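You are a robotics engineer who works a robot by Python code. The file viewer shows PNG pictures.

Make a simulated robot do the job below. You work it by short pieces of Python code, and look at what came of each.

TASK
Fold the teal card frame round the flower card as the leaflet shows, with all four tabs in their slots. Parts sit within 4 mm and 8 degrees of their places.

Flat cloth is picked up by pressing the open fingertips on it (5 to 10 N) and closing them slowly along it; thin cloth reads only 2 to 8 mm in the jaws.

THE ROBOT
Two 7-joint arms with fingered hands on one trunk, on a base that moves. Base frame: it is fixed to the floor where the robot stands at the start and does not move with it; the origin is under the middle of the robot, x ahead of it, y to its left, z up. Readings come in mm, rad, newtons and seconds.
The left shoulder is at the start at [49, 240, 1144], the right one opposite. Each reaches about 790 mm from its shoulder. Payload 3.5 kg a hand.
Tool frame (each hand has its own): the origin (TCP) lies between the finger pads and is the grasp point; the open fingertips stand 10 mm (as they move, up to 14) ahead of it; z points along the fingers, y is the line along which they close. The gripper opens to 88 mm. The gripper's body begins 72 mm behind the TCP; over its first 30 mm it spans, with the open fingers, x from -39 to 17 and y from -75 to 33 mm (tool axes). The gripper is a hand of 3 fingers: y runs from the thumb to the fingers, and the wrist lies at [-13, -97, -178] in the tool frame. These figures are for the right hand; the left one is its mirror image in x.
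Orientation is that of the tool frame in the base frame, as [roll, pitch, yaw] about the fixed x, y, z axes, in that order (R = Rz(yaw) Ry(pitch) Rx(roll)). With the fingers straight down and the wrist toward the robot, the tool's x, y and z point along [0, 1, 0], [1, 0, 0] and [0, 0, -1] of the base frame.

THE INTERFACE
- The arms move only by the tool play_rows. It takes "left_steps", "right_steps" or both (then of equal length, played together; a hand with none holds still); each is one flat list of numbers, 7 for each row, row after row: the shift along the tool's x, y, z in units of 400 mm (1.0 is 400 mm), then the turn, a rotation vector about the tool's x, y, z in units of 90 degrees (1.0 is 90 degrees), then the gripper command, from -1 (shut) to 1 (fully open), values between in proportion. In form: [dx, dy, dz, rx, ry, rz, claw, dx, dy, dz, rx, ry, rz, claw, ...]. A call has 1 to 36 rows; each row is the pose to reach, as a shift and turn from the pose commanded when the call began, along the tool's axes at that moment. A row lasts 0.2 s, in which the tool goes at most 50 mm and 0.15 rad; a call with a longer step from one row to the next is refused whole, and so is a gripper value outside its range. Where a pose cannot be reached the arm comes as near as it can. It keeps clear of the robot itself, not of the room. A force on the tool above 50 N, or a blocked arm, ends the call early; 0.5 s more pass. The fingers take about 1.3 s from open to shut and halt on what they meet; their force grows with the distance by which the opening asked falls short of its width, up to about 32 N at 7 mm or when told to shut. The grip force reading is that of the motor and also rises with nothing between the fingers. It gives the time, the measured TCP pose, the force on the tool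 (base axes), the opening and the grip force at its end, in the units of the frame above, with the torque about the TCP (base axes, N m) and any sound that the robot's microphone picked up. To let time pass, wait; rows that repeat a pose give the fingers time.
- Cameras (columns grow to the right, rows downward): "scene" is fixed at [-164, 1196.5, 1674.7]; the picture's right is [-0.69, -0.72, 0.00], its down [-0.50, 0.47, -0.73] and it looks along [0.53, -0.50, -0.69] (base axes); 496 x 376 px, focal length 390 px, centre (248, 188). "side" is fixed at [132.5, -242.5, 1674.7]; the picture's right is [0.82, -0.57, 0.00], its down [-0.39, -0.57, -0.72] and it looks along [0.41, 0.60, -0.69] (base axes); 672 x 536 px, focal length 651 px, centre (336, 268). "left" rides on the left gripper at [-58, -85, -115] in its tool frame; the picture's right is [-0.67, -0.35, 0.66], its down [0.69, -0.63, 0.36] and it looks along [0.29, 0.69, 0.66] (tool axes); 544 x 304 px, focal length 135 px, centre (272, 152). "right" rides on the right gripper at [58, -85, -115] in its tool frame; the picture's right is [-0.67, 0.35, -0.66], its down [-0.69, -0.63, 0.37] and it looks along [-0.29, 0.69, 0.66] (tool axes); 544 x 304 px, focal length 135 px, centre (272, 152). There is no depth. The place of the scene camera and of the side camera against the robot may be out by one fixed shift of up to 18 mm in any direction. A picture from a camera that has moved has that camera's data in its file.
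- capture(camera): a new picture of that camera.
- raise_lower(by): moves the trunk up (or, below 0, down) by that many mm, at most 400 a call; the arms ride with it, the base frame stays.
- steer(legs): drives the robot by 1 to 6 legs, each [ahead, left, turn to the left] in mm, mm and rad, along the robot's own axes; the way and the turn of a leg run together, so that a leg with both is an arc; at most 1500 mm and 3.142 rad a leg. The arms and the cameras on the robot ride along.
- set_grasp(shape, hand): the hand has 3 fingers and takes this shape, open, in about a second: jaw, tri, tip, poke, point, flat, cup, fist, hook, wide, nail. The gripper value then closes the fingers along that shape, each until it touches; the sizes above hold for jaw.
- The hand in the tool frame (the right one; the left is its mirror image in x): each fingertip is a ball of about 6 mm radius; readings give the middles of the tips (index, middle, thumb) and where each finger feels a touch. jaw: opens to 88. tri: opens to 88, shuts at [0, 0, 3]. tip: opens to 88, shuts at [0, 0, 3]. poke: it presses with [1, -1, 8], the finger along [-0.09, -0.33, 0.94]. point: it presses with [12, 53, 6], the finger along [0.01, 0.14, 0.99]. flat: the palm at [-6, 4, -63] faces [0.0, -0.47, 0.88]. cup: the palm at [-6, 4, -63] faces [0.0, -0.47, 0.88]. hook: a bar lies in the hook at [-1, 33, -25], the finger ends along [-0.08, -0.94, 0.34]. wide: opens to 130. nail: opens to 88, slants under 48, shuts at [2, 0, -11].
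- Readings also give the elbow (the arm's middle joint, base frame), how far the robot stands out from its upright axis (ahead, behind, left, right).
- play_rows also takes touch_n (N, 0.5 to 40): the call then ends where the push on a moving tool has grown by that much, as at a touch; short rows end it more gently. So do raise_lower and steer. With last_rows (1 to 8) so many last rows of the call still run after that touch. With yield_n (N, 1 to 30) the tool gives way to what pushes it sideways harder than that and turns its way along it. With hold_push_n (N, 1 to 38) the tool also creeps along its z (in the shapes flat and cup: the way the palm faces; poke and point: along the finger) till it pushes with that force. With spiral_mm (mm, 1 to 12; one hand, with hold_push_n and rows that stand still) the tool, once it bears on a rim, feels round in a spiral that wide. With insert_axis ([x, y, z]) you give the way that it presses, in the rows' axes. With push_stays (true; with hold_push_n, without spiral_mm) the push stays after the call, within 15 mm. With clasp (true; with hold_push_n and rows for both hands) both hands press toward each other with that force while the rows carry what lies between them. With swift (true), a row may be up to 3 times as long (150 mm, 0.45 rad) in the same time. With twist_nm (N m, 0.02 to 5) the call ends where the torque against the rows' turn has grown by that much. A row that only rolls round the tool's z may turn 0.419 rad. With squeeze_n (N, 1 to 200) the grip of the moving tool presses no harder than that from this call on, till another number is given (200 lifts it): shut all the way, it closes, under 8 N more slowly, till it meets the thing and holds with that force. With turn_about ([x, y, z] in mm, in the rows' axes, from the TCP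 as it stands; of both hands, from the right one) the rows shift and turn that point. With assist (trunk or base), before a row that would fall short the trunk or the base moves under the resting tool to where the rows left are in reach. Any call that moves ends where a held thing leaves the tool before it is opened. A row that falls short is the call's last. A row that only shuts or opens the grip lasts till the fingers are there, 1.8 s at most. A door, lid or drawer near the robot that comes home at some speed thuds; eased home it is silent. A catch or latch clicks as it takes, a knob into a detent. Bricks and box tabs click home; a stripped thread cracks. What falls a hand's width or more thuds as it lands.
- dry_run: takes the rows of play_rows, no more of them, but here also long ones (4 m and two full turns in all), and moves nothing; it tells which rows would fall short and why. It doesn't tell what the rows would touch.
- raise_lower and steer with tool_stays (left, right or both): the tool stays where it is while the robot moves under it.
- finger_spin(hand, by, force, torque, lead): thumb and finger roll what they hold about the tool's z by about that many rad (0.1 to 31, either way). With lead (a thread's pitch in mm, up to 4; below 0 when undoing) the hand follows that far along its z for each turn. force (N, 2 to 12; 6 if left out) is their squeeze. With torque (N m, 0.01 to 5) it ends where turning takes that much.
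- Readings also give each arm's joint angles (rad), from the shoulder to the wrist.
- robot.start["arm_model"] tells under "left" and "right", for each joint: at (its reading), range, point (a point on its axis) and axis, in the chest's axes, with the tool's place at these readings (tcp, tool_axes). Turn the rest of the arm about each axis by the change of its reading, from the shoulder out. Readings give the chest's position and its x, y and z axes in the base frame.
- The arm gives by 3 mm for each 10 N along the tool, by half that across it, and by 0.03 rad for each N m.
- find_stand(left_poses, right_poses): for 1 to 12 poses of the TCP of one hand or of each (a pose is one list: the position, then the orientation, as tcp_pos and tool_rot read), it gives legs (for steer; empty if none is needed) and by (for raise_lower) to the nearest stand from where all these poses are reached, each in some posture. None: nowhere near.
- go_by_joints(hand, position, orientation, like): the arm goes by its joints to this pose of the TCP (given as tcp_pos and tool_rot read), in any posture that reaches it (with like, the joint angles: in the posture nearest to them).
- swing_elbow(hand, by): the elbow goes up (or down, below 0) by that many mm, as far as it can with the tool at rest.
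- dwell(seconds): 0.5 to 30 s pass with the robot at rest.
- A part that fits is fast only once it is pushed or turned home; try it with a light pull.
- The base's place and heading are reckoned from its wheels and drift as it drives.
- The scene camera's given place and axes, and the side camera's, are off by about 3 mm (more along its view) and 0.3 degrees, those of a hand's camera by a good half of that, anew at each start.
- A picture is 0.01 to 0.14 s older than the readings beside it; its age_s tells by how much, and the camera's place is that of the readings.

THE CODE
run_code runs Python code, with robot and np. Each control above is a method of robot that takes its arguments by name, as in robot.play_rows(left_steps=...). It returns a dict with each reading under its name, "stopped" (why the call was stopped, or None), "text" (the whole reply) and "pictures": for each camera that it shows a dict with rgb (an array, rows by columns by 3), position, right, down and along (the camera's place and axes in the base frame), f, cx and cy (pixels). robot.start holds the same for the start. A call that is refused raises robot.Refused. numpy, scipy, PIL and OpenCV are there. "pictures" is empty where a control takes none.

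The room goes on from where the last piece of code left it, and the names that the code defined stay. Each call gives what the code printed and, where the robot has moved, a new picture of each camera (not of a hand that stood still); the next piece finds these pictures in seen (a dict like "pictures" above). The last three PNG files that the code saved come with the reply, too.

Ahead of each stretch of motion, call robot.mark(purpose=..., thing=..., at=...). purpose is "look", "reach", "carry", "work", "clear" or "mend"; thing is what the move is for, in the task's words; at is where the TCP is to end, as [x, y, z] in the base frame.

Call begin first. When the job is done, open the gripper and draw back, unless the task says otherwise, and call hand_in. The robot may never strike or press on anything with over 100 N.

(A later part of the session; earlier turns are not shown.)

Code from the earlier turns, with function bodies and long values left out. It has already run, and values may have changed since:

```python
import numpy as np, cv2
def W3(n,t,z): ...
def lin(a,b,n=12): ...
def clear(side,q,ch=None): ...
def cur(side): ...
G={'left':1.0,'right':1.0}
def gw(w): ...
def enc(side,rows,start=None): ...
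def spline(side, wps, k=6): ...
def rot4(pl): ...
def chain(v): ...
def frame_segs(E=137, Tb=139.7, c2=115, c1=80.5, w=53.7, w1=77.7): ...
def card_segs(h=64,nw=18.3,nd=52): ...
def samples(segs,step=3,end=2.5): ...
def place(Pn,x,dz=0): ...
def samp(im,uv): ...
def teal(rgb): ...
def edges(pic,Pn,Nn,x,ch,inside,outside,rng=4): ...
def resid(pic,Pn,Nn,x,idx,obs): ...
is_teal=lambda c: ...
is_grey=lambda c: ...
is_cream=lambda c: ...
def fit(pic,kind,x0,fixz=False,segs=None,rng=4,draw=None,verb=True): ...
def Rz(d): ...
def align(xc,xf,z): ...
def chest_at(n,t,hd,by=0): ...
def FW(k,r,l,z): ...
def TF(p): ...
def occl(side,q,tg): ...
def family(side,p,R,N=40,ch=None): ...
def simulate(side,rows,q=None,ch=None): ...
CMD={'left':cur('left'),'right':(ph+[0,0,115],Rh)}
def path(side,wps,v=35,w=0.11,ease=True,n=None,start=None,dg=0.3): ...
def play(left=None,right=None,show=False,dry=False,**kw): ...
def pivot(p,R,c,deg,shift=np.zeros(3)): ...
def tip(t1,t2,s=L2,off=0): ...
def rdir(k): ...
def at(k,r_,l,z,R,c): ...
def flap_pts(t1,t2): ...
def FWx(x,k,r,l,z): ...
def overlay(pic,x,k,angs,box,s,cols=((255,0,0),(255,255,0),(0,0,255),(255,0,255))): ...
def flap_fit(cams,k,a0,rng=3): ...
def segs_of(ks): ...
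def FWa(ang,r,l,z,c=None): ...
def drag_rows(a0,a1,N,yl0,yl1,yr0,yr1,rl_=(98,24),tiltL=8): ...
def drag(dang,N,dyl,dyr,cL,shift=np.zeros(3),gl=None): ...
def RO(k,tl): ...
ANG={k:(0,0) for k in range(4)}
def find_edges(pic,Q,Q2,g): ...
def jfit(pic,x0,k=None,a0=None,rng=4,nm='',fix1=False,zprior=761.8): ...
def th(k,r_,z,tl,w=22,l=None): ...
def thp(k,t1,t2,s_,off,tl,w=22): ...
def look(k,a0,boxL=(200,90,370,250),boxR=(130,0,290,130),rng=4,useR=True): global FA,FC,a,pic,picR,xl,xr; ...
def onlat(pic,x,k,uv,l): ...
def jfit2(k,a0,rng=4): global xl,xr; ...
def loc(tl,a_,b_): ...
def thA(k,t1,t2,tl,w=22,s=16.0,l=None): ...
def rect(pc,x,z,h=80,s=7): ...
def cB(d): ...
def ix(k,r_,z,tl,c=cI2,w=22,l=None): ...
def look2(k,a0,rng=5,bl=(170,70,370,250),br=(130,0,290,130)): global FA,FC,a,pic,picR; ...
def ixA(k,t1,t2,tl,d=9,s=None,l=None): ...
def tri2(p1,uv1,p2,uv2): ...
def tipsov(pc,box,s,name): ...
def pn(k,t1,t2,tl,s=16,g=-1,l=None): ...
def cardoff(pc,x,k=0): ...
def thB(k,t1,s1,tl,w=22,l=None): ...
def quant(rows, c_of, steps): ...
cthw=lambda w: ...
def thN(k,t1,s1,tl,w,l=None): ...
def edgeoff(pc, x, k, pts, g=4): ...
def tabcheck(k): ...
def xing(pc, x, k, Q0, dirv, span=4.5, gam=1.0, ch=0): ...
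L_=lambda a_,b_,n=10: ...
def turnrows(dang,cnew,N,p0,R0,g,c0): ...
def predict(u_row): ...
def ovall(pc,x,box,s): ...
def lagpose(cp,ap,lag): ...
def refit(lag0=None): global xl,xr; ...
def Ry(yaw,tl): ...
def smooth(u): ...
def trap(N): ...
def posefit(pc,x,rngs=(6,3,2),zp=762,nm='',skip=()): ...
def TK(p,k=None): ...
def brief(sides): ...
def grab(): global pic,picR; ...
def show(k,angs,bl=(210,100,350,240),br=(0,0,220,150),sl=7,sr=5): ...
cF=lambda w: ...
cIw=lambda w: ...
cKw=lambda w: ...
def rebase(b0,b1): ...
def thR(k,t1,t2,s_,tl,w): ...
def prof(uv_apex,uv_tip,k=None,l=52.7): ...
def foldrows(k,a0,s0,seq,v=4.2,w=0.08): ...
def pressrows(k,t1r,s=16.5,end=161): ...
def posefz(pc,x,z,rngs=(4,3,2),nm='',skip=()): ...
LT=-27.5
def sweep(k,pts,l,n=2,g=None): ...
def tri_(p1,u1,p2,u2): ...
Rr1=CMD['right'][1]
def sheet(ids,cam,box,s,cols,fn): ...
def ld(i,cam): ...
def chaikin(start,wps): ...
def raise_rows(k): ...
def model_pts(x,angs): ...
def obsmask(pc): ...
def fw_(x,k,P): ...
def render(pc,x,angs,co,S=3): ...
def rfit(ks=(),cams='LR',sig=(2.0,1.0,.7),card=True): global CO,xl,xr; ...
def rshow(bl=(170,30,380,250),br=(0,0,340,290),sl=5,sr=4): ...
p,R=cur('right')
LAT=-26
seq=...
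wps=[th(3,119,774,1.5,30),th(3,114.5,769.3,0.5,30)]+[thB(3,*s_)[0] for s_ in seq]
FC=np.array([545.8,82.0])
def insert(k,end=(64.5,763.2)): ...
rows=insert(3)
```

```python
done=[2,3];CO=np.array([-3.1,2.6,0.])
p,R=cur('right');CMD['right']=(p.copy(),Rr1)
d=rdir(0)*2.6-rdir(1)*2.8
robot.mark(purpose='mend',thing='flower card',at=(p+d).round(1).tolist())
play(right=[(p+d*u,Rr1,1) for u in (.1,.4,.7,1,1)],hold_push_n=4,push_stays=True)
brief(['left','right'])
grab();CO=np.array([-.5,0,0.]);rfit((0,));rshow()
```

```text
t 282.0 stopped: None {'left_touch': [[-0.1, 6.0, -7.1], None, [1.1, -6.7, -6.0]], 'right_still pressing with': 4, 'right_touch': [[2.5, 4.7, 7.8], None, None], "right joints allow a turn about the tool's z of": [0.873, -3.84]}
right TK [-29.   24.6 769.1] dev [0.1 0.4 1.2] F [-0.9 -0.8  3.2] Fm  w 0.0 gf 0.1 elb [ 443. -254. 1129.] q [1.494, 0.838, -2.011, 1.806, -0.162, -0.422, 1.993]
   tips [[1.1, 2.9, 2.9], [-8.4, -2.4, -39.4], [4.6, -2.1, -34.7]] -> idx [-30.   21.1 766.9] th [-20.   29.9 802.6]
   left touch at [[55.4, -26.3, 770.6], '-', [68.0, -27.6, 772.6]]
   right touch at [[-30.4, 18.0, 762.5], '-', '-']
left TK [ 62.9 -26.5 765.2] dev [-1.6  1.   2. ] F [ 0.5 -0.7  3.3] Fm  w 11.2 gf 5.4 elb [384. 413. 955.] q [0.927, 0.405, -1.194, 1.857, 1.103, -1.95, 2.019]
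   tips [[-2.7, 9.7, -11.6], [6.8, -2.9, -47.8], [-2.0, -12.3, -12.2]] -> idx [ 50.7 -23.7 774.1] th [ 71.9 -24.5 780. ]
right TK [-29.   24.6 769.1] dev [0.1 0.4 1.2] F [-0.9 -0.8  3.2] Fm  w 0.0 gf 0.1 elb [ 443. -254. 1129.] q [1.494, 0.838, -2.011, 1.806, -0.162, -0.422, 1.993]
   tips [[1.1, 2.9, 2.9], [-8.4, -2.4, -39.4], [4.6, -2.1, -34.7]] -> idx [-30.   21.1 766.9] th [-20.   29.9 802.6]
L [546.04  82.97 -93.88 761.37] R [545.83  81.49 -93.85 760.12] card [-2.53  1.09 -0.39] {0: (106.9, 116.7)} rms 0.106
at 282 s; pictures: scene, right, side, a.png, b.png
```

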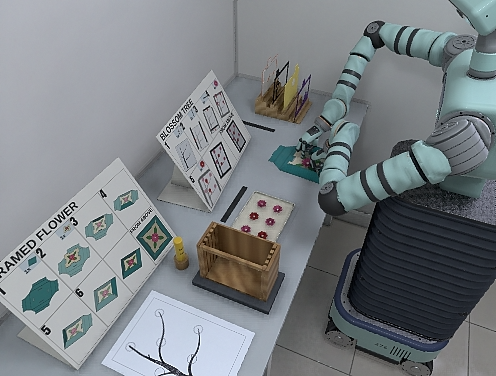

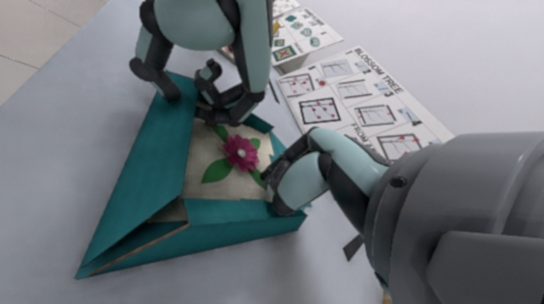

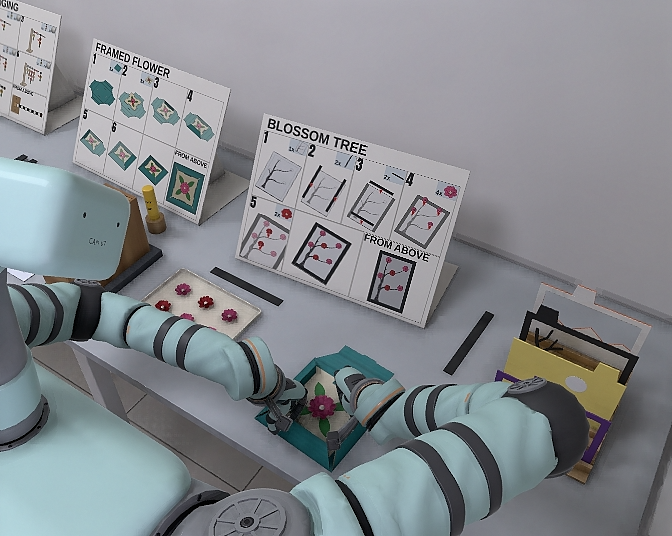

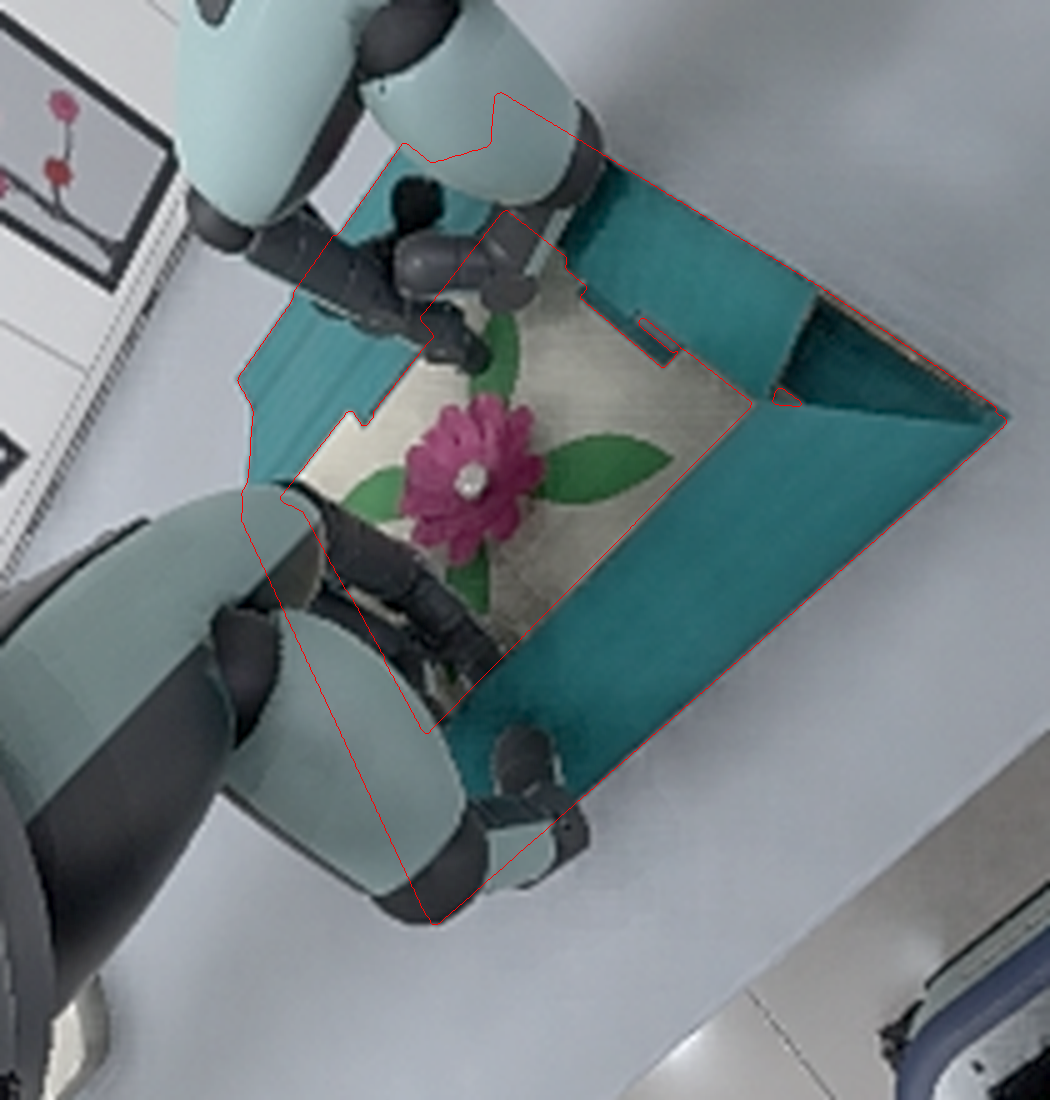

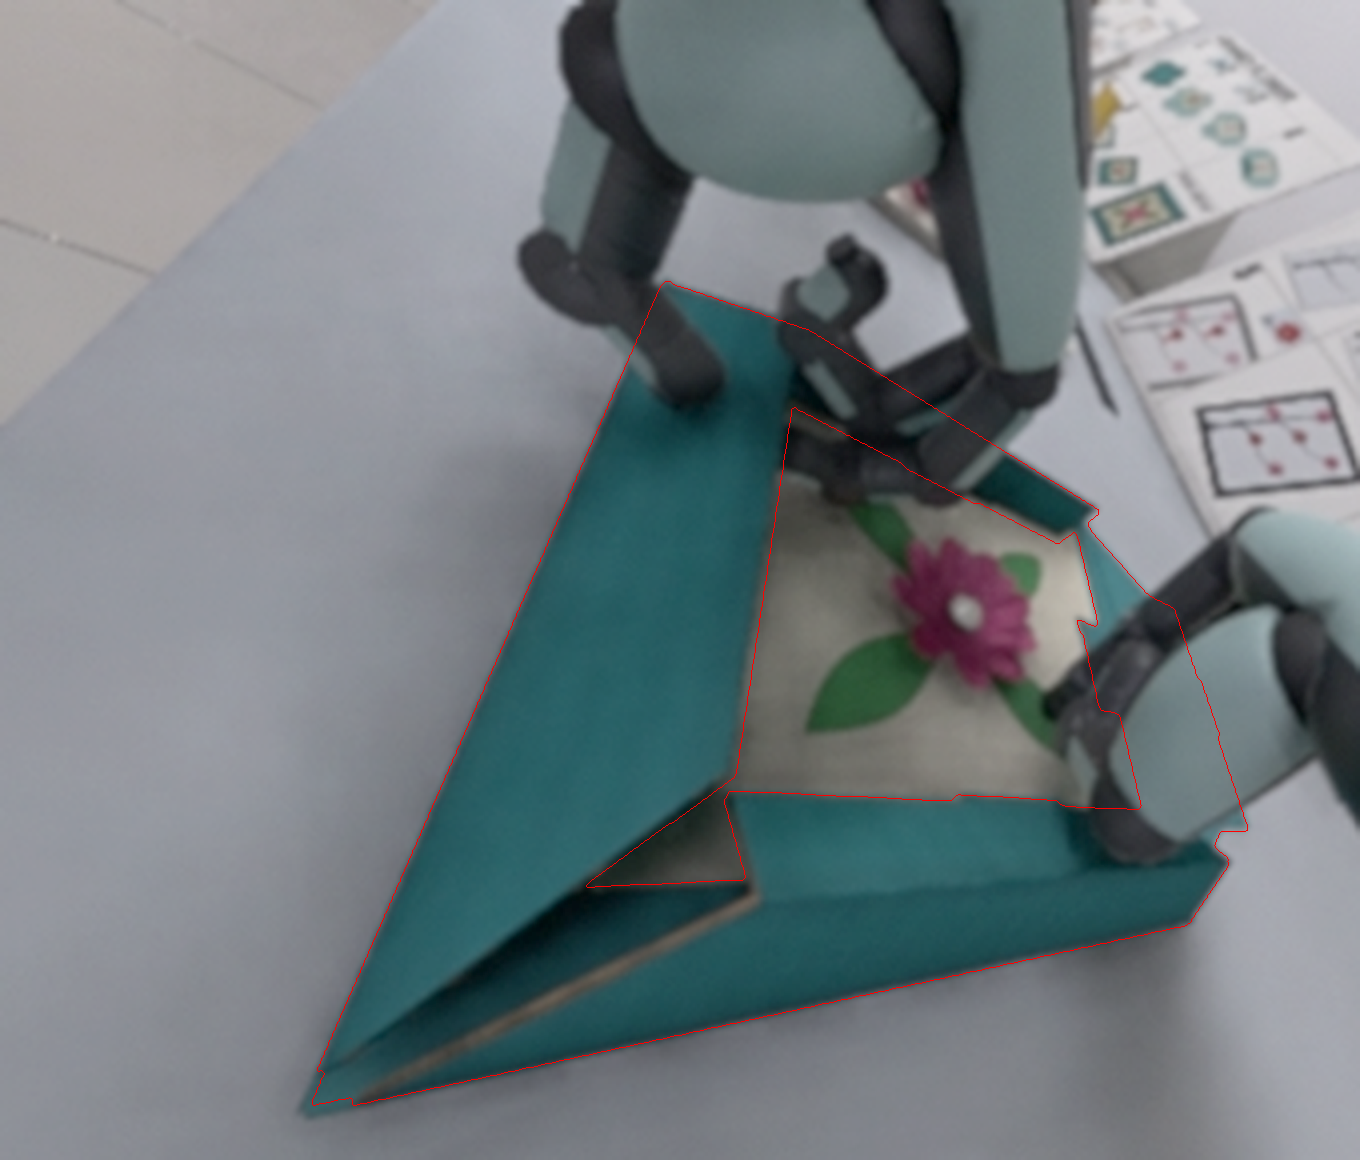

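```python
def turn2(k,dang,cnew,lag,N=17):
    Rs=RO(k,14);pl=FW(k,63,LT,766.5);tr=turnrows(dang,cnew,N,pl,Rs,-1,FC);out=[]
    for i,(p,R,g) in enumerate(tr):
        pin_=p+R@np.array([-1,0,-6.]);Q=Rz(np.sign(dang)*lag*(i+1)/N);out.append((pin_+Q@(p-pin_),Q@R,g))
    return [(CMD['left'][0]+(pl-CMD['left'][0])*u,Rs,G['left'] if u<1 else -1) for u in (.5,1)],out
FC=np.array([545.9,82.3])
e,tr=turn2(3,-92,(542,76),10)
p,R=cur('right');CMD['right']=(p.copy(),Rr1);d=rdir(0)*1.6-rdir(1)*1.6
pr1=p+d+np.array([0,0,30.]);pr2=W3(FC[0]+22,FC[1]-54,810)
right=[(p+d*.5,Rr1,1),(p+d,Rr1,1),(p+d+[0,0,3],Rr1,1),(p+d+[0,0,14],Rr1,1),(pr1,Rr1,1)]+[(pr1+(pr2-pr1)*min(1,.35+.33*i),Rr1,1) for i in range(len(tr))]
left=e+e[-1:]*3+tr
sim=simulate('left',left);print(max(e_ for q,e_ in sim),sim[-1][0].round(2),clear('left',sim[-1][0]))
robot.mark(purpose='work',thing='card frame',at=left[-1][0].round(1).tolist())
play(left=left,right=right,squeeze_n=6)
FC=np.array([542.,76.]);FA=-185.9
brief(['left','right'])
grab();xl=np.r_[FC,FA,761.];xr=np.r_[FC,FA,761.];CO=np.array([-1.5,1,0.]);rfit((0,),sig=(4,2,1,.7));rshow()
```

```text
0.01941986420260467 [ 1.17  0.45 -1.18  1.27  1.84 -1.37 -0.54] [400, 234, 196, 288]
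t 286.8 stopped: None {'left_touch': [[-6.2, 5.6, -6.5], None, [-1.4, -6.9, -4.1]], "left joints allow a turn about the tool's z of": [1.047, -2.618], "right joints allow a turn about the tool's z of": [1.571, -5.061], 'heard': 'click'}
left TK [-26.7 -54.7 768.7] dev [-0.2  0.5  2.2] F [ 1.5 -0.7  4.5] Fm  w 8.5 gf 5.7 elb [ 425.  410. 1017.] q [1.155, 0.45, -1.148, 1.29, 1.826, -1.388, -0.529]
   tips [[-3.1, 9.2, -9.6], [6.9, -1.9, -49.5], [-4.2, -10.6, -11.9]] -> idx [-21.3 -44.4 775.9] th [-24.1 -62.9 782.7]
right TK [-24.2  53.1 808.8] dev [ 1.5  0.7 -1.2] F [-0.1 -0.5 -1.1] Fm  w 0.0 gf 0.1 elb [ 427. -277. 1166.] q [1.581, 0.977, -2.04, 1.943, -0.12, -0.391, 1.943]
   tips [[1.8, 0.5, 3.7], [-8.4, -2.4, -39.4], [4.6, -2.1, -34.7]] -> idx [-23.4  51.1 805.3] th [-15.2  58.3 842.3]
   left touch at [[-19.1, -49.2, 773.7], '-', [-26.5, -60.6, 774.3]]
left TK [ 62.3 -28.  768.7] dev [-0.5 -0.2  2.2] F [0.7 1.6 4.5] Fm  w 8.5 gf 5.7 elb [ 425.  410. 1017.] q [1.155, 0.45, -1.148, 1.29, 1.826, -1.388, -0.529]
   tips [[-3.1, 9.2, -9.6], [6.9, -1.9, -49.5], [-4.2, -10.6, -11.9]] -> idx [ 51.8 -22.9 775.9] th [ 70.4 -25.1 782.7]
right TK [-45.6 -29.2 808.8] dev [-0.8  1.4 -1.2] F [ 0.5 -0.1 -1.1] Fm  w 0.0 gf 0.1 elb [ 427. -277. 1166.] q [1.581, 0.977, -2.04, 1.943, -0.12, -0.391, 1.943]
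   tips [[1.8, 0.5, 3.7], [-8.4, -2.4, -39.4], [4.6, -2.1, -34.7]] -> idx [-43.6 -28.4 805.3] th [-51.1 -20.4 842.3]
L [ 542.09   72.56 -184.01  760.46] R [ 543.99   73.56 -183.96  759.63] card [-3.11  0.84 -0.69] {0: (107.1, 117.5)} rms 0.097
at 287 s; pictures: scene, right, left, side, a.png, b.png
```

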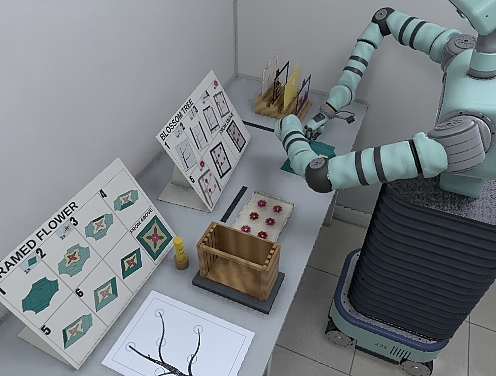

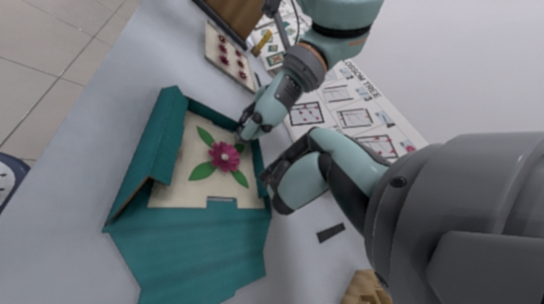

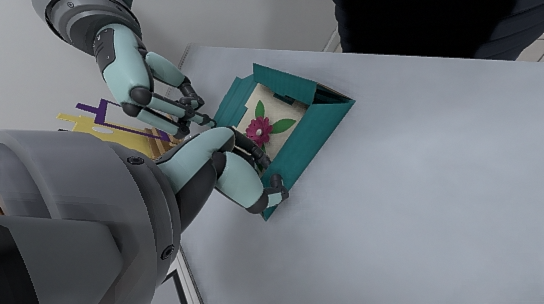

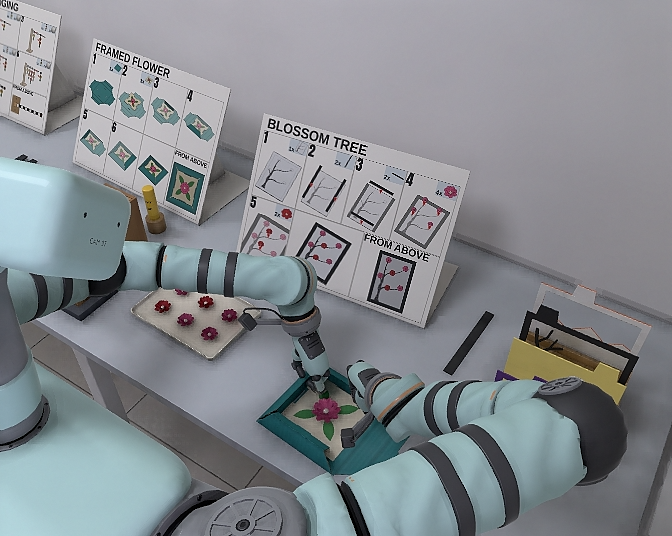

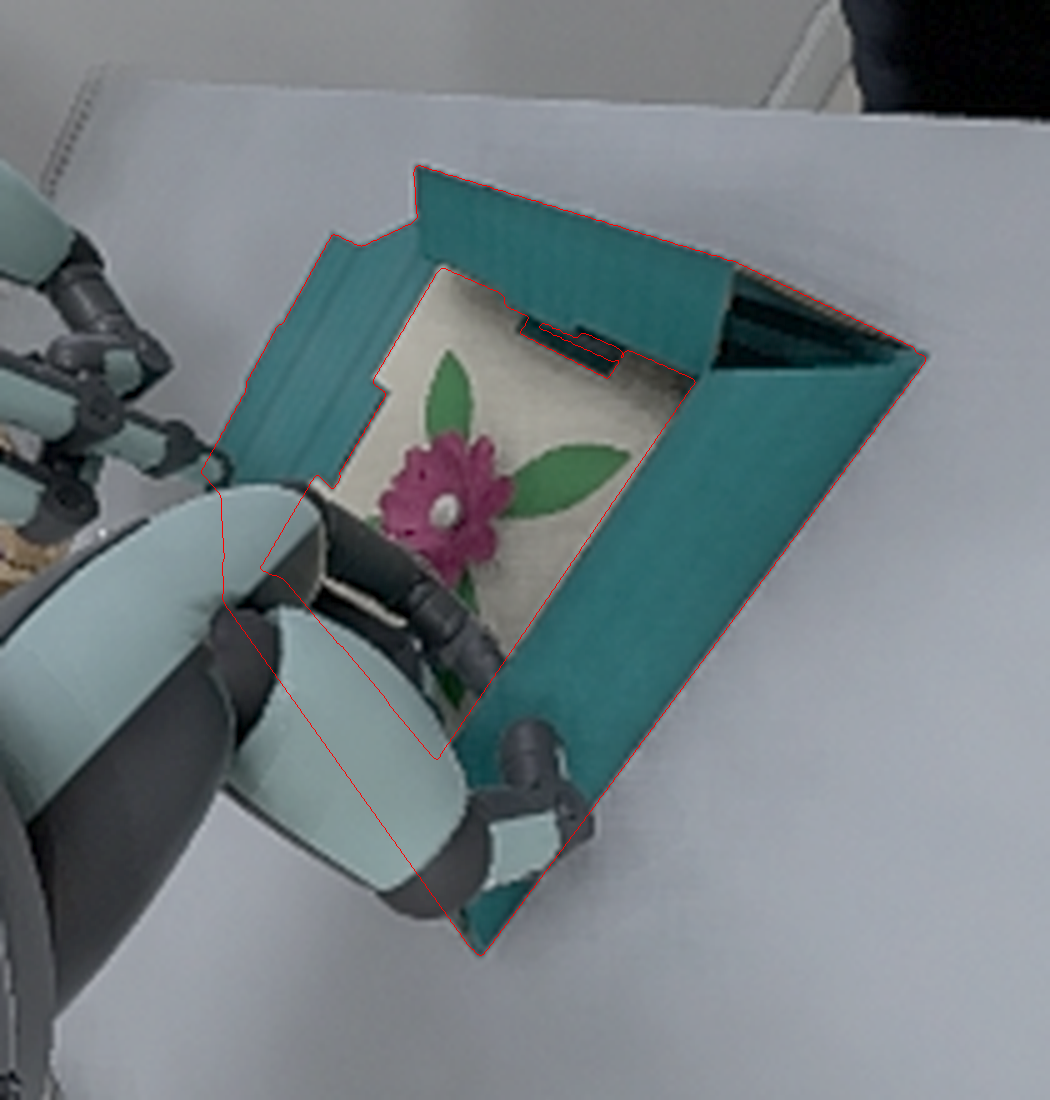

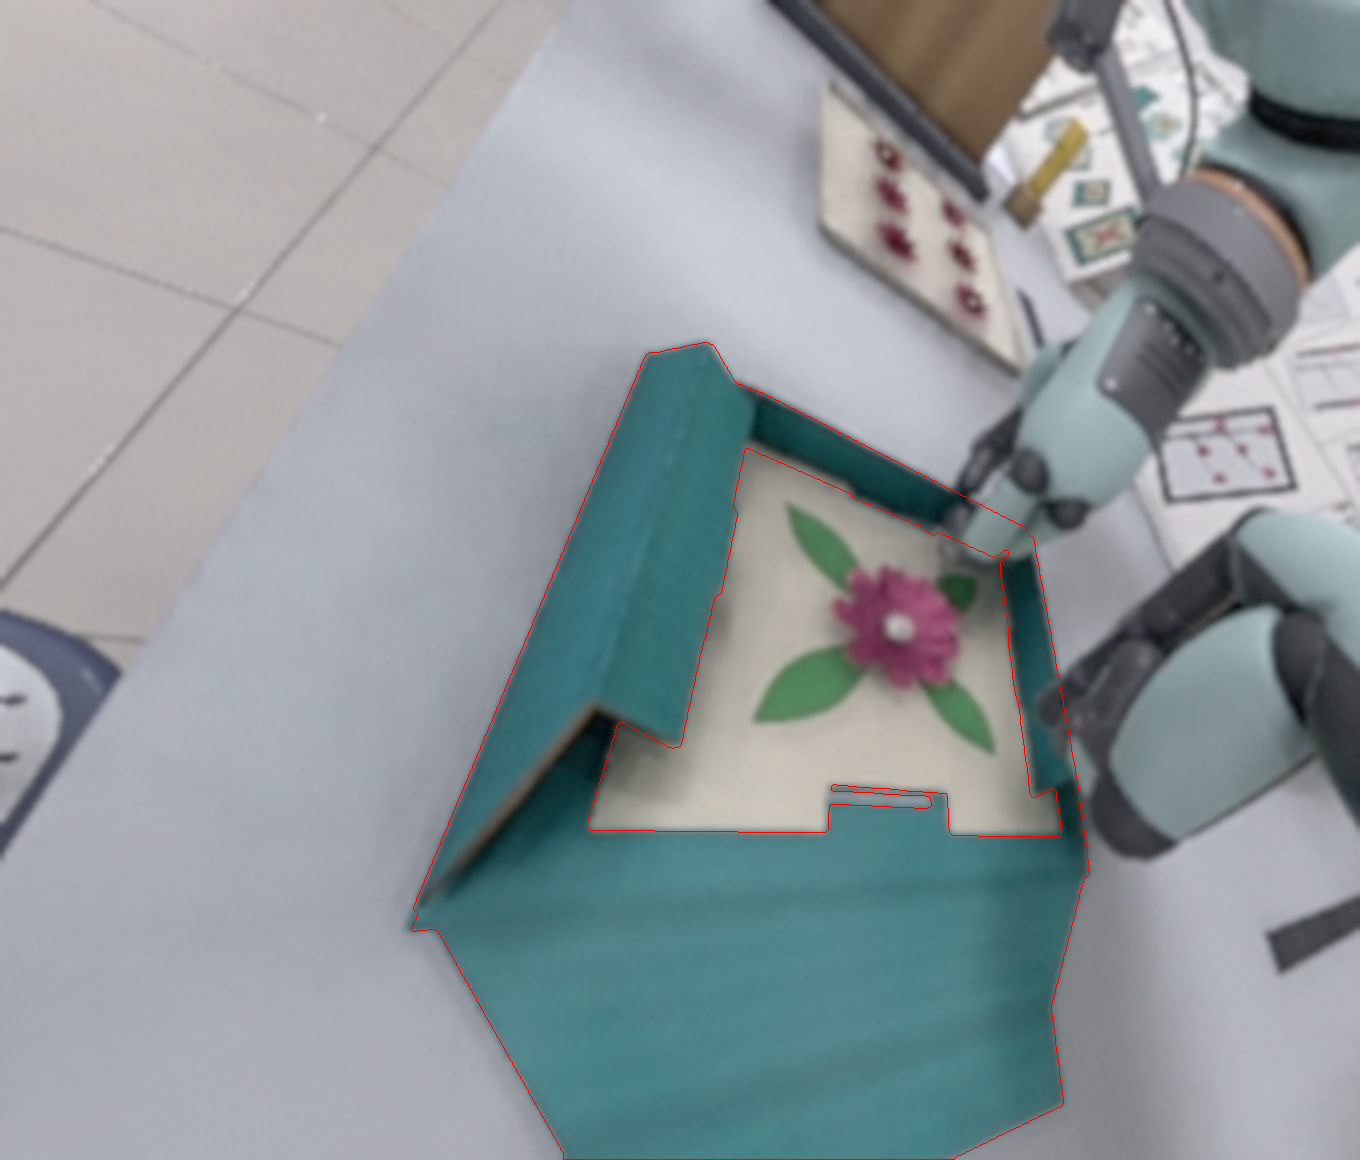

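```python
FC=np.array([542.7,73.2]);FA=-184.0;K=0;LAT=-26
p0,R0=CMD['left']
up=[(p0+[0,0,1.5],R0,gw(16)),(p0+[0,0,6.],R0,gw(21)),(p0+[0,0,15.],R0,gw(22))]
G0=G['left'];G['left']=gw(22)
w_=thB(4,98,26,5,26)[0];print(thB(4,98,26,5,26)[1])
wps=[(p0+[0,0,34.],R0,gw(22)),th(3.4,80,821,9,26),(w_[0]+[0,0,30],w_[1],w_[2]),w_]
left=up+quant(path('left',chaikin(up[-1],wps),v=14,w=0.135,start=up[-1][:2]),cthw,[22,26]);G['left']=G0
pt=W3(FC[0]+22,FC[1]-30,767)-Rr1@np.array([3.5,3.5,9.])
p,R=cur('right');pr0=p.copy();CMD['right']=(pr0,Rr1);N=len(left)
rr=path('right',chaikin((pr0,Rr1,1),[(np.r_[pt[:2],pr0[2]-8],Rr1,1),(pt,Rr1,1)]),n=9)
right=[(pr0,Rr1,1)]*(N-9)+rr
for r_ in left[::2]: print(TK(r_[0]).round(),end=' ')
sim=simulate('left',left);print(N,max(e_ for q,e_ in sim))
robot.mark(purpose='mend',thing='tab of the frame',at=left[-1][0].round(1).tolist())
play(left=left,right=right)
brief(['left','right'])
grab();rfit((0,2,3),sig=(3,1.5,.7));rshow()
```

```text
[ 82.12 786.89]
[-29. -65. 768.] [-29. -65. 781.] [-27. -65. 795.] [-14. -66. 802.] [ -1. -65. 804.] [ 13. -63. 805.] [ 26. -56. 805.] [ 40. -47. 805.] [ 53. -36. 803.] [ 64. -28. 788.] [ 64. -28. 774.] 21 0.0364710981293774
t 291.3 stopped: None {"left joints allow a turn about the tool's z of": [4.014, -0.698], "right joints allow a turn about the tool's z of": [1.571, -4.189]}
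left TK [ 64.2 -27.3 773.6] dev [0.1 0.2 0. ] F [ 0.6 -0.   0.3] Fm  w 25.4 gf 0.1 elb [376. 413. 945.] q [0.902, 0.386, -1.241, 1.932, 0.941, -2.005, 2.11]
   tips [[-1.9, 19.1, -10.1], [6.6, -3.5, -40.4], [-2.3, -19.2, -11.6]] -> idx [ 44.3 -25.4 781.9] th [ 82.3 -25.1 786.9]
right TK [-27.2  34.7 776. ] dev [-3.1 -0.1  0.9] F [-0.2  1.5  0.2] Fm  w 0.0 gf 0.0 elb [ 439. -269. 1139.] q [1.494, 0.904, -2.018, 1.862, -0.194, -0.415, 1.99]
   tips [[1.8, 0.5, 3.7], [-8.4, -2.4, -39.4], [4.6, -2.1, -34.7]] -> idx [-26.4  32.7 772.5] th [-18.2  40.  809.5]
left TK [ 64.2 -27.3 773.6] dev [0.1 0.2 0. ] F [ 0.6 -0.   0.3] Fm  w 25.4 gf 0.1 elb [376. 413. 945.] q [0.902, 0.386, -1.241, 1.932, 0.941, -2.005, 2.11]
   tips [[-1.9, 19.1, -10.1], [6.6, -3.5, -40.4], [-2.3, -19.2, -11.6]] -> idx [ 44.3 -25.4 781.9] th [ 82.3 -25.1 786.9]
right TK [-27.2  34.7 776. ] dev [-3.1 -0.1  0.9] F [-0.2  1.5  0.2] Fm  w 0.0 gf 0.0 elb [ 439. -269. 1139.] q [1.494, 0.904, -2.018, 1.862, -0.194, -0.415, 1.99]
   tips [[1.8, 0.5, 3.7], [-8.4, -2.4, -39.4], [4.6, -2.1, -34.7]] -> idx [-26.4  32.7 772.5] th [-18.2  40.  809.5]
L [ 540.7    80.32 -191.06  762.44] R [ 539.55   77.97 -190.39  758.96] card [-3.79 -0.43 -1.58] {0: (106.7, 117.1), 2: (135.0, 143.4), 3: (134.5, 149.5)} rms 0.245
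at 291 s; pictures: scene, right, left, side, a.png, b.png
```

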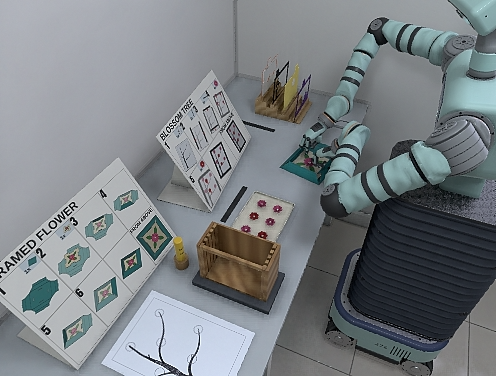

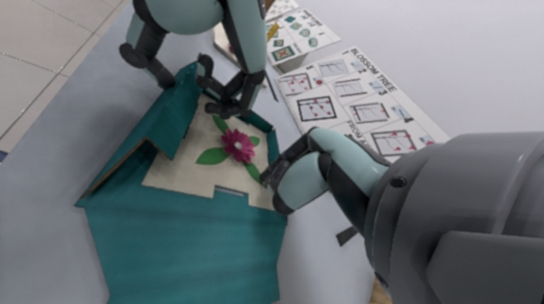

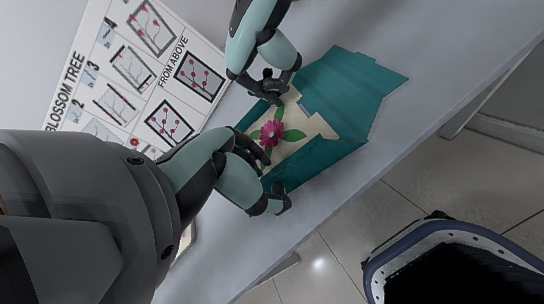

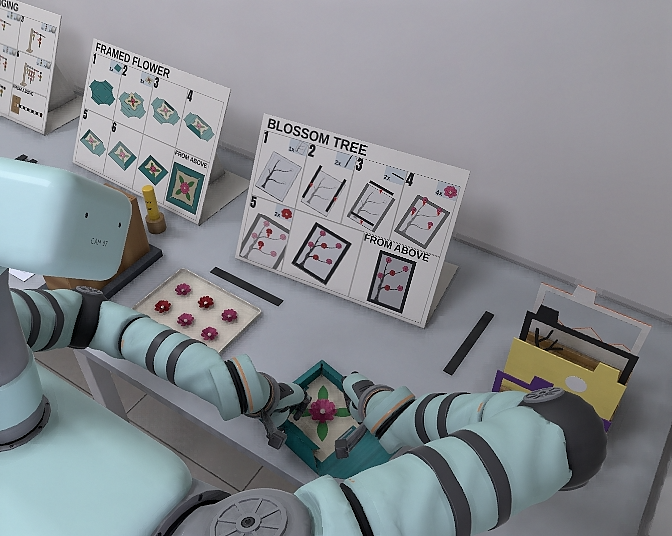

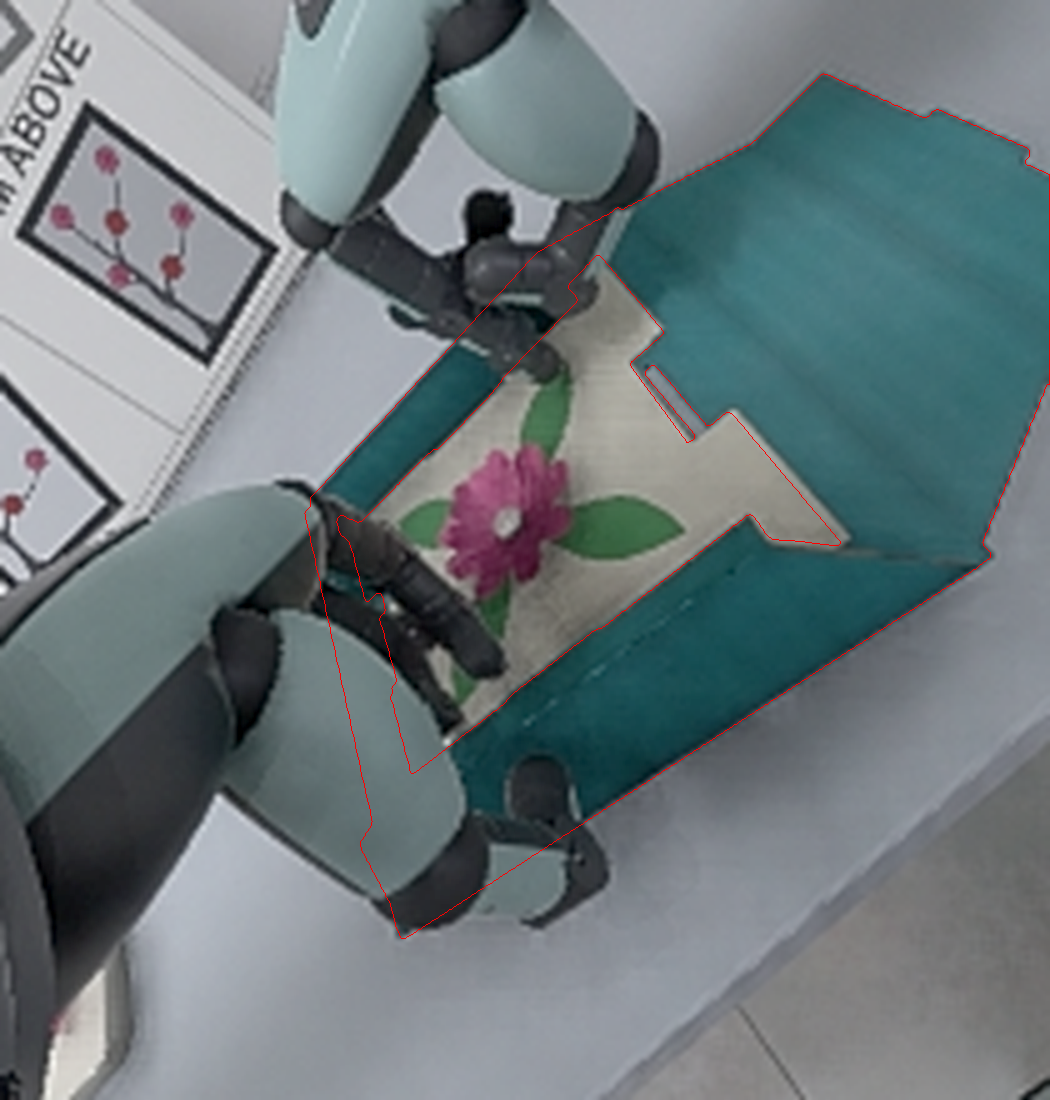

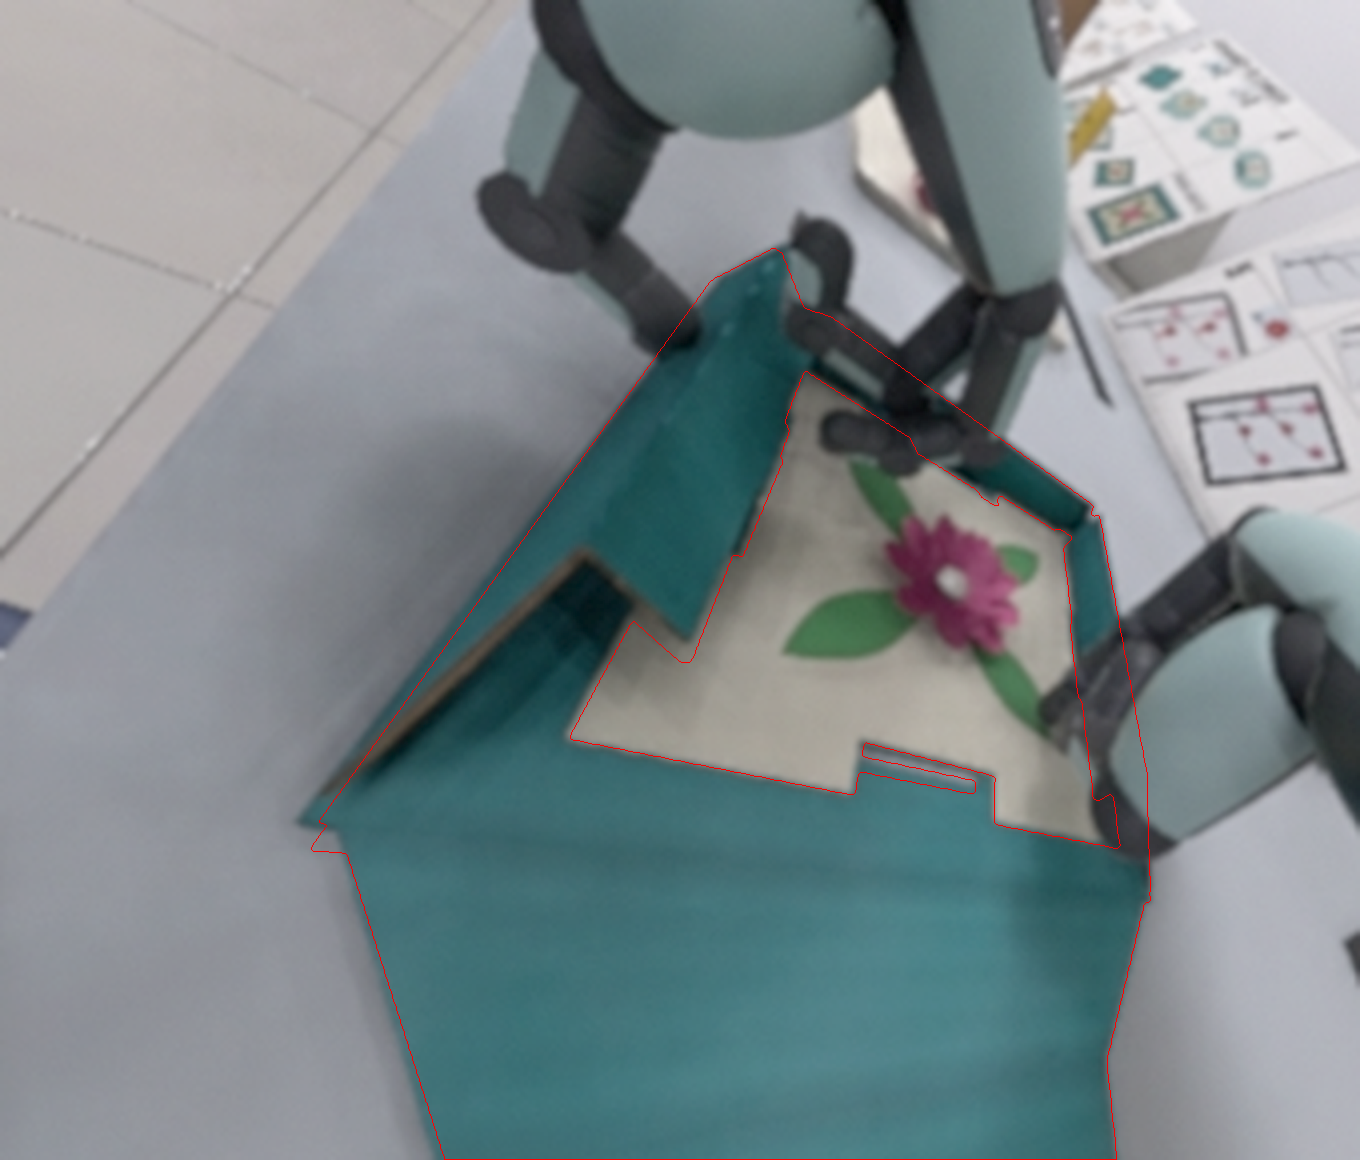

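```python
ANG[2]=(136,137);ANG[3]=(136,137);xr=np.r_[xl[:3]+[-.5,-1,0],760.];CO=np.array([-3,1,-.7])
rfit((0,),sig=(4,2,1,.7));rshow()
```

```text
L [ 540.45   80.88 -191.2   763.33] R [ 539.36   78.77 -191.35  760.6 ] card [-2.94  0.84 -0.42] {0: (107.3, 117.4)} rms 0.101
at 291 s; pictures: a.png, b.png
```

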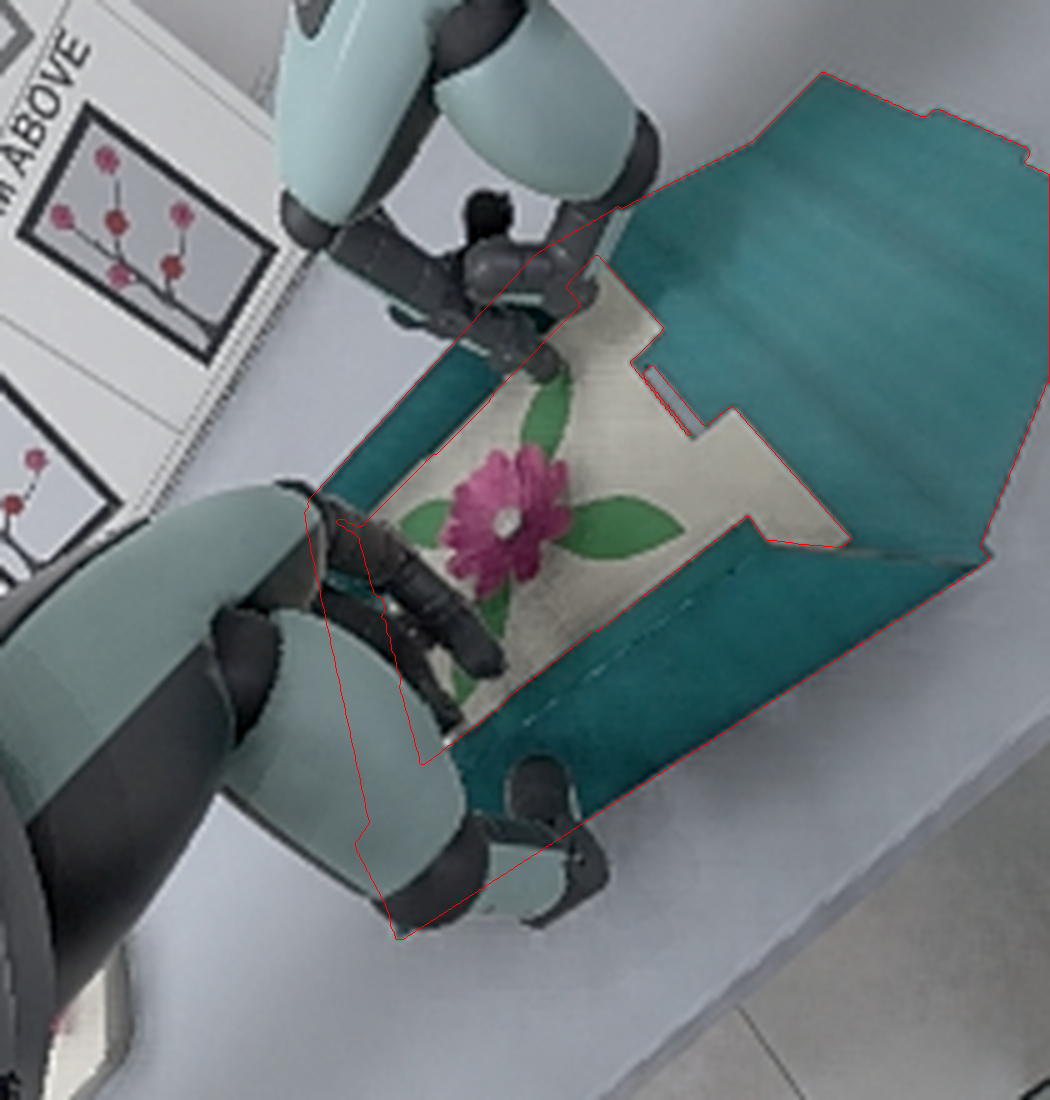

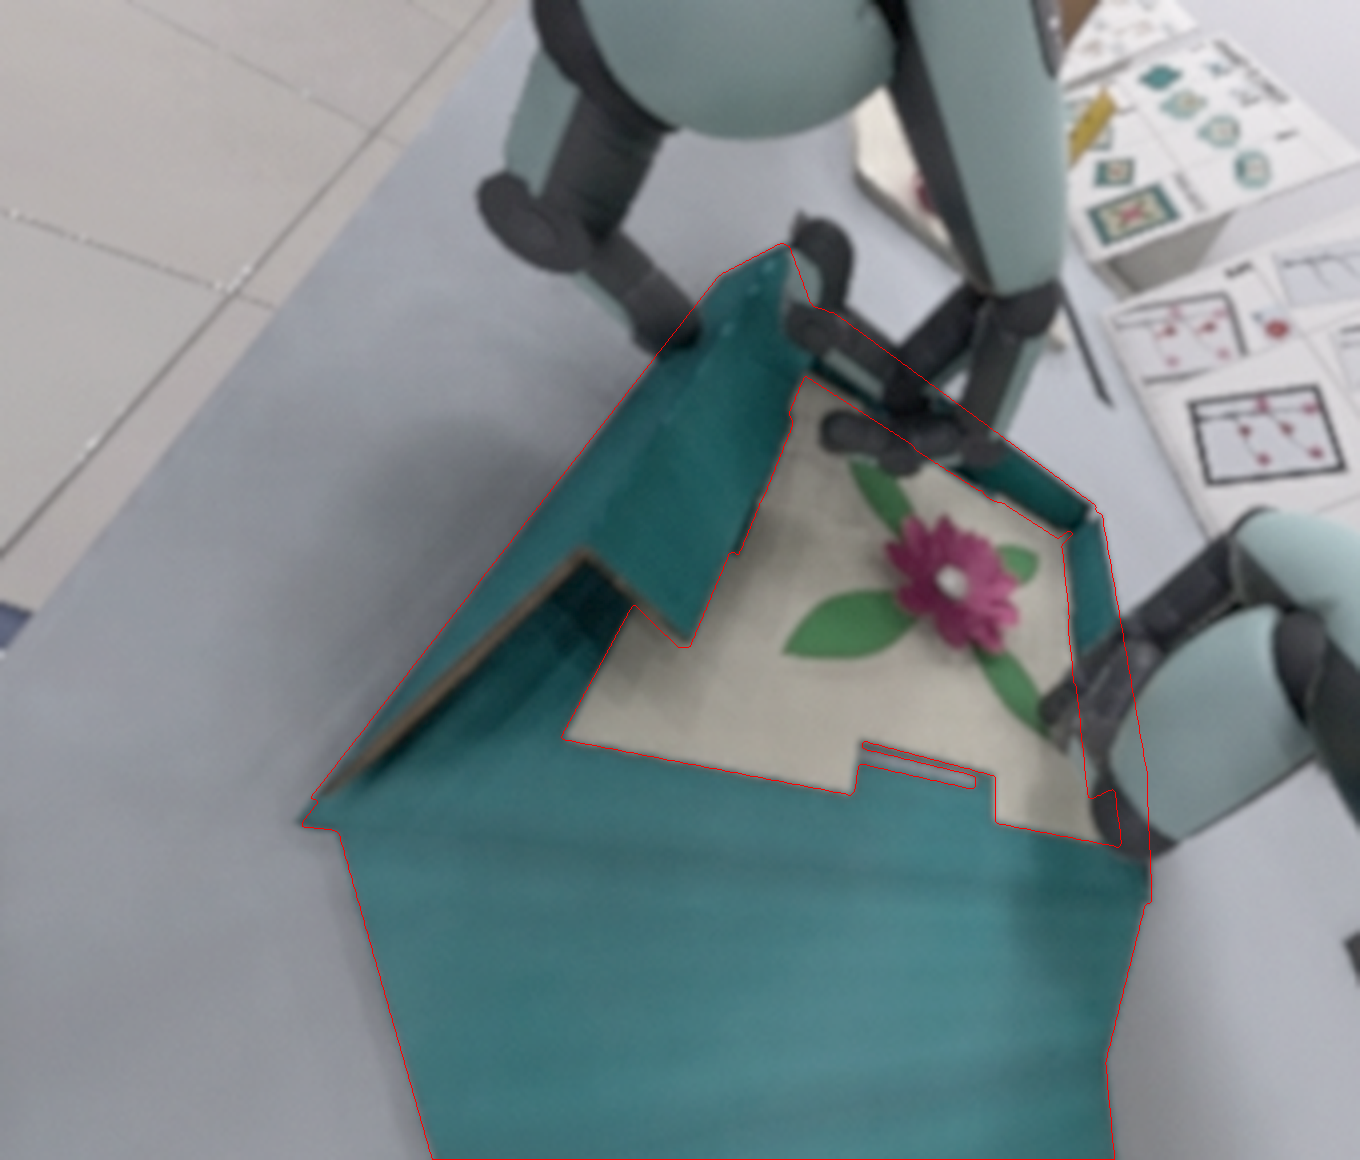

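```python
FC=np.array([540.3,80.2]);FA=-191.25
p,R=cur('right');CMD['right']=(p.copy(),Rr1)
pt=FW(0,-25,31,764)-Rr1@np.array([3.5,3.5,9.])
w_=thB(0,101,26,5,26)[0]
robot.mark(purpose='reach',thing='flower card',at=pt.round(1).tolist())
play(right=path('right',[(pt,Rr1,1)],n=3),left=path('left',[w_],n=3))
p,R=cur('right');CMD['right']=(p.copy(),Rr1);d=-Rr1[:,1]*[1,1,0]*2.0
play(right=[(p+d*u-[0,0,1.],Rr1,1) for u in (0,.5,1,1)],hold_push_n=7,push_stays=True)
seq=[(106,25.8,6,22),(112,25.5,7,22),(122,25.5,8,22)]
rows=quant(path('left',[thB(0,*s_)[0] for s_ in seq],v=3.5,w=0.06),cthw,[26,22])
robot.mark(purpose='mend',thing='tab of the frame',at=rows[-1][0].round(1).tolist())
play(left=rows)
brief(['left','right'])
grab();ANG[0]=(121,118);rfit((0,));rshow()
```

```text
t 292.3 stopped: None {"left joints allow a turn about the tool's z of": [5.411, -0.873], "right joints allow a turn about the tool's z of": [1.745, -4.014]}
left TK [ 61.7 -27.1 773.4] dev [-0.9  0.4 -0.3] F [-0.3  0.2 -0.3] Fm  w 25.4 gf 0.1 elb [380. 433. 953.] q [0.92, 0.48, -1.257, 1.979, 0.908, -1.845, 1.939]
   tips [[-1.9, 19.1, -10.1], [6.6, -3.5, -40.4], [-2.3, -19.2, -11.6]] -> idx [ 41.9 -25.1 781.8] th [ 79.9 -25.  786.6]
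right TK [-24.3  38.6 772.5] dev [1.6 1.3 0.4] F [-0.2 -0.3 -0.4] Fm  w 0.0 gf 0.0 elb [ 433. -268. 1128.] q [1.478, 0.904, -2.018, 1.887, -0.185, -0.45, 1.988]
   tips [[1.8, 0.5, 3.7], [-8.4, -2.4, -39.4], [4.6, -2.1, -34.7]] -> idx [-23.2  36.7 769. ] th [-16.1  45.  806. ]
t 293.3 stopped: None {'right_still pressing with': 7, 'right_touch': [[4.0, 4.9, 8.6], None, None], "right joints allow a turn about the tool's z of": [1.745, -4.014]}
right TK [-24.1  38.5 770.3] dev [-0.4 -1.2  2.4] F [ 0.1 -1.1  7.8] Fm  w 0.0 gf 0.1 elb [ 434. -269. 1131.] q [1.468, 0.909, -2.011, 1.887, -0.194, -0.449, 1.984]
   tips [[2.0, 2.7, 2.8], [-8.4, -2.4, -39.4], [4.6, -2.1, -34.7]] -> idx [-23.7  34.7 768.1] th [-15.9  45.  803.8]
   right touch at [[-23.4, 30.8, 762.9], '-', '-']
t 294.2 stopped: None {'left_touch': [None, None, [2.5, -13.3, -5.2]], 'right_still pressing with': 7, 'right_touch': [[3.5, 4.8, 9.0], None, None], "left joints allow a turn about the tool's z of": [5.236, -0.698]}
left TK [ 56.5 -27.5 773.6] dev [-0.3 -0.   1.5] F [0.6 1.4 0.6] Fm  w 21.4 gf 0.0 elb [386. 430. 960.] q [0.941, 0.469, -1.236, 1.934, 0.981, -1.836, 1.906]
   tips [[-2.3, 17.1, -10.1], [6.6, -3.5, -40.4], [-2.4, -17.0, -11.7]] -> idx [ 38.2 -25.2 781.2] th [ 71.7 -25.2 787.6]
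   left touch at ['-', '-', [69.0, -30.1, 780.6]]
   right touch at [[-24.1, 31.2, 762.6], '-', '-']
left TK [ 56.5 -27.5 773.6] dev [-0.3 -0.   1.5] F [0.6 1.4 0.6] Fm  w 21.4 gf 0.0 elb [386. 430. 960.] q [0.941, 0.469, -1.236, 1.934, 0.981, -1.836, 1.906]
   tips [[-2.3, 17.1, -10.1], [6.6, -3.5, -40.4], [-2.4, -17.0, -11.7]] -> idx [ 38.2 -25.2 781.2] th [ 71.7 -25.2 787.6]
right TK [-24.4  38.6 770.4] dev [-0.6 -1.   2.5] F [-0.8 -2.6  6. ] Fm  w 0.0 gf 0.2 elb [ 434. -269. 1131.] q [1.468, 0.909, -2.011, 1.888, -0.192, -0.449, 1.984]
   tips [[2.0, 2.7, 2.8], [-8.4, -2.4, -39.4], [4.6, -2.1, -34.7]] -> idx [-24.   34.9 768.2] th [-16.2  45.1 803.9]
L [ 540.23   80.49 -191.41  762.94] R [ 540.31   78.3  -191.45  760.52] card [-2.15  0.73 -0.35] {0: (121.6, 118.0)} rms 0.093
at 294 s; pictures: scene, right, left, side, a.png, b.png
```

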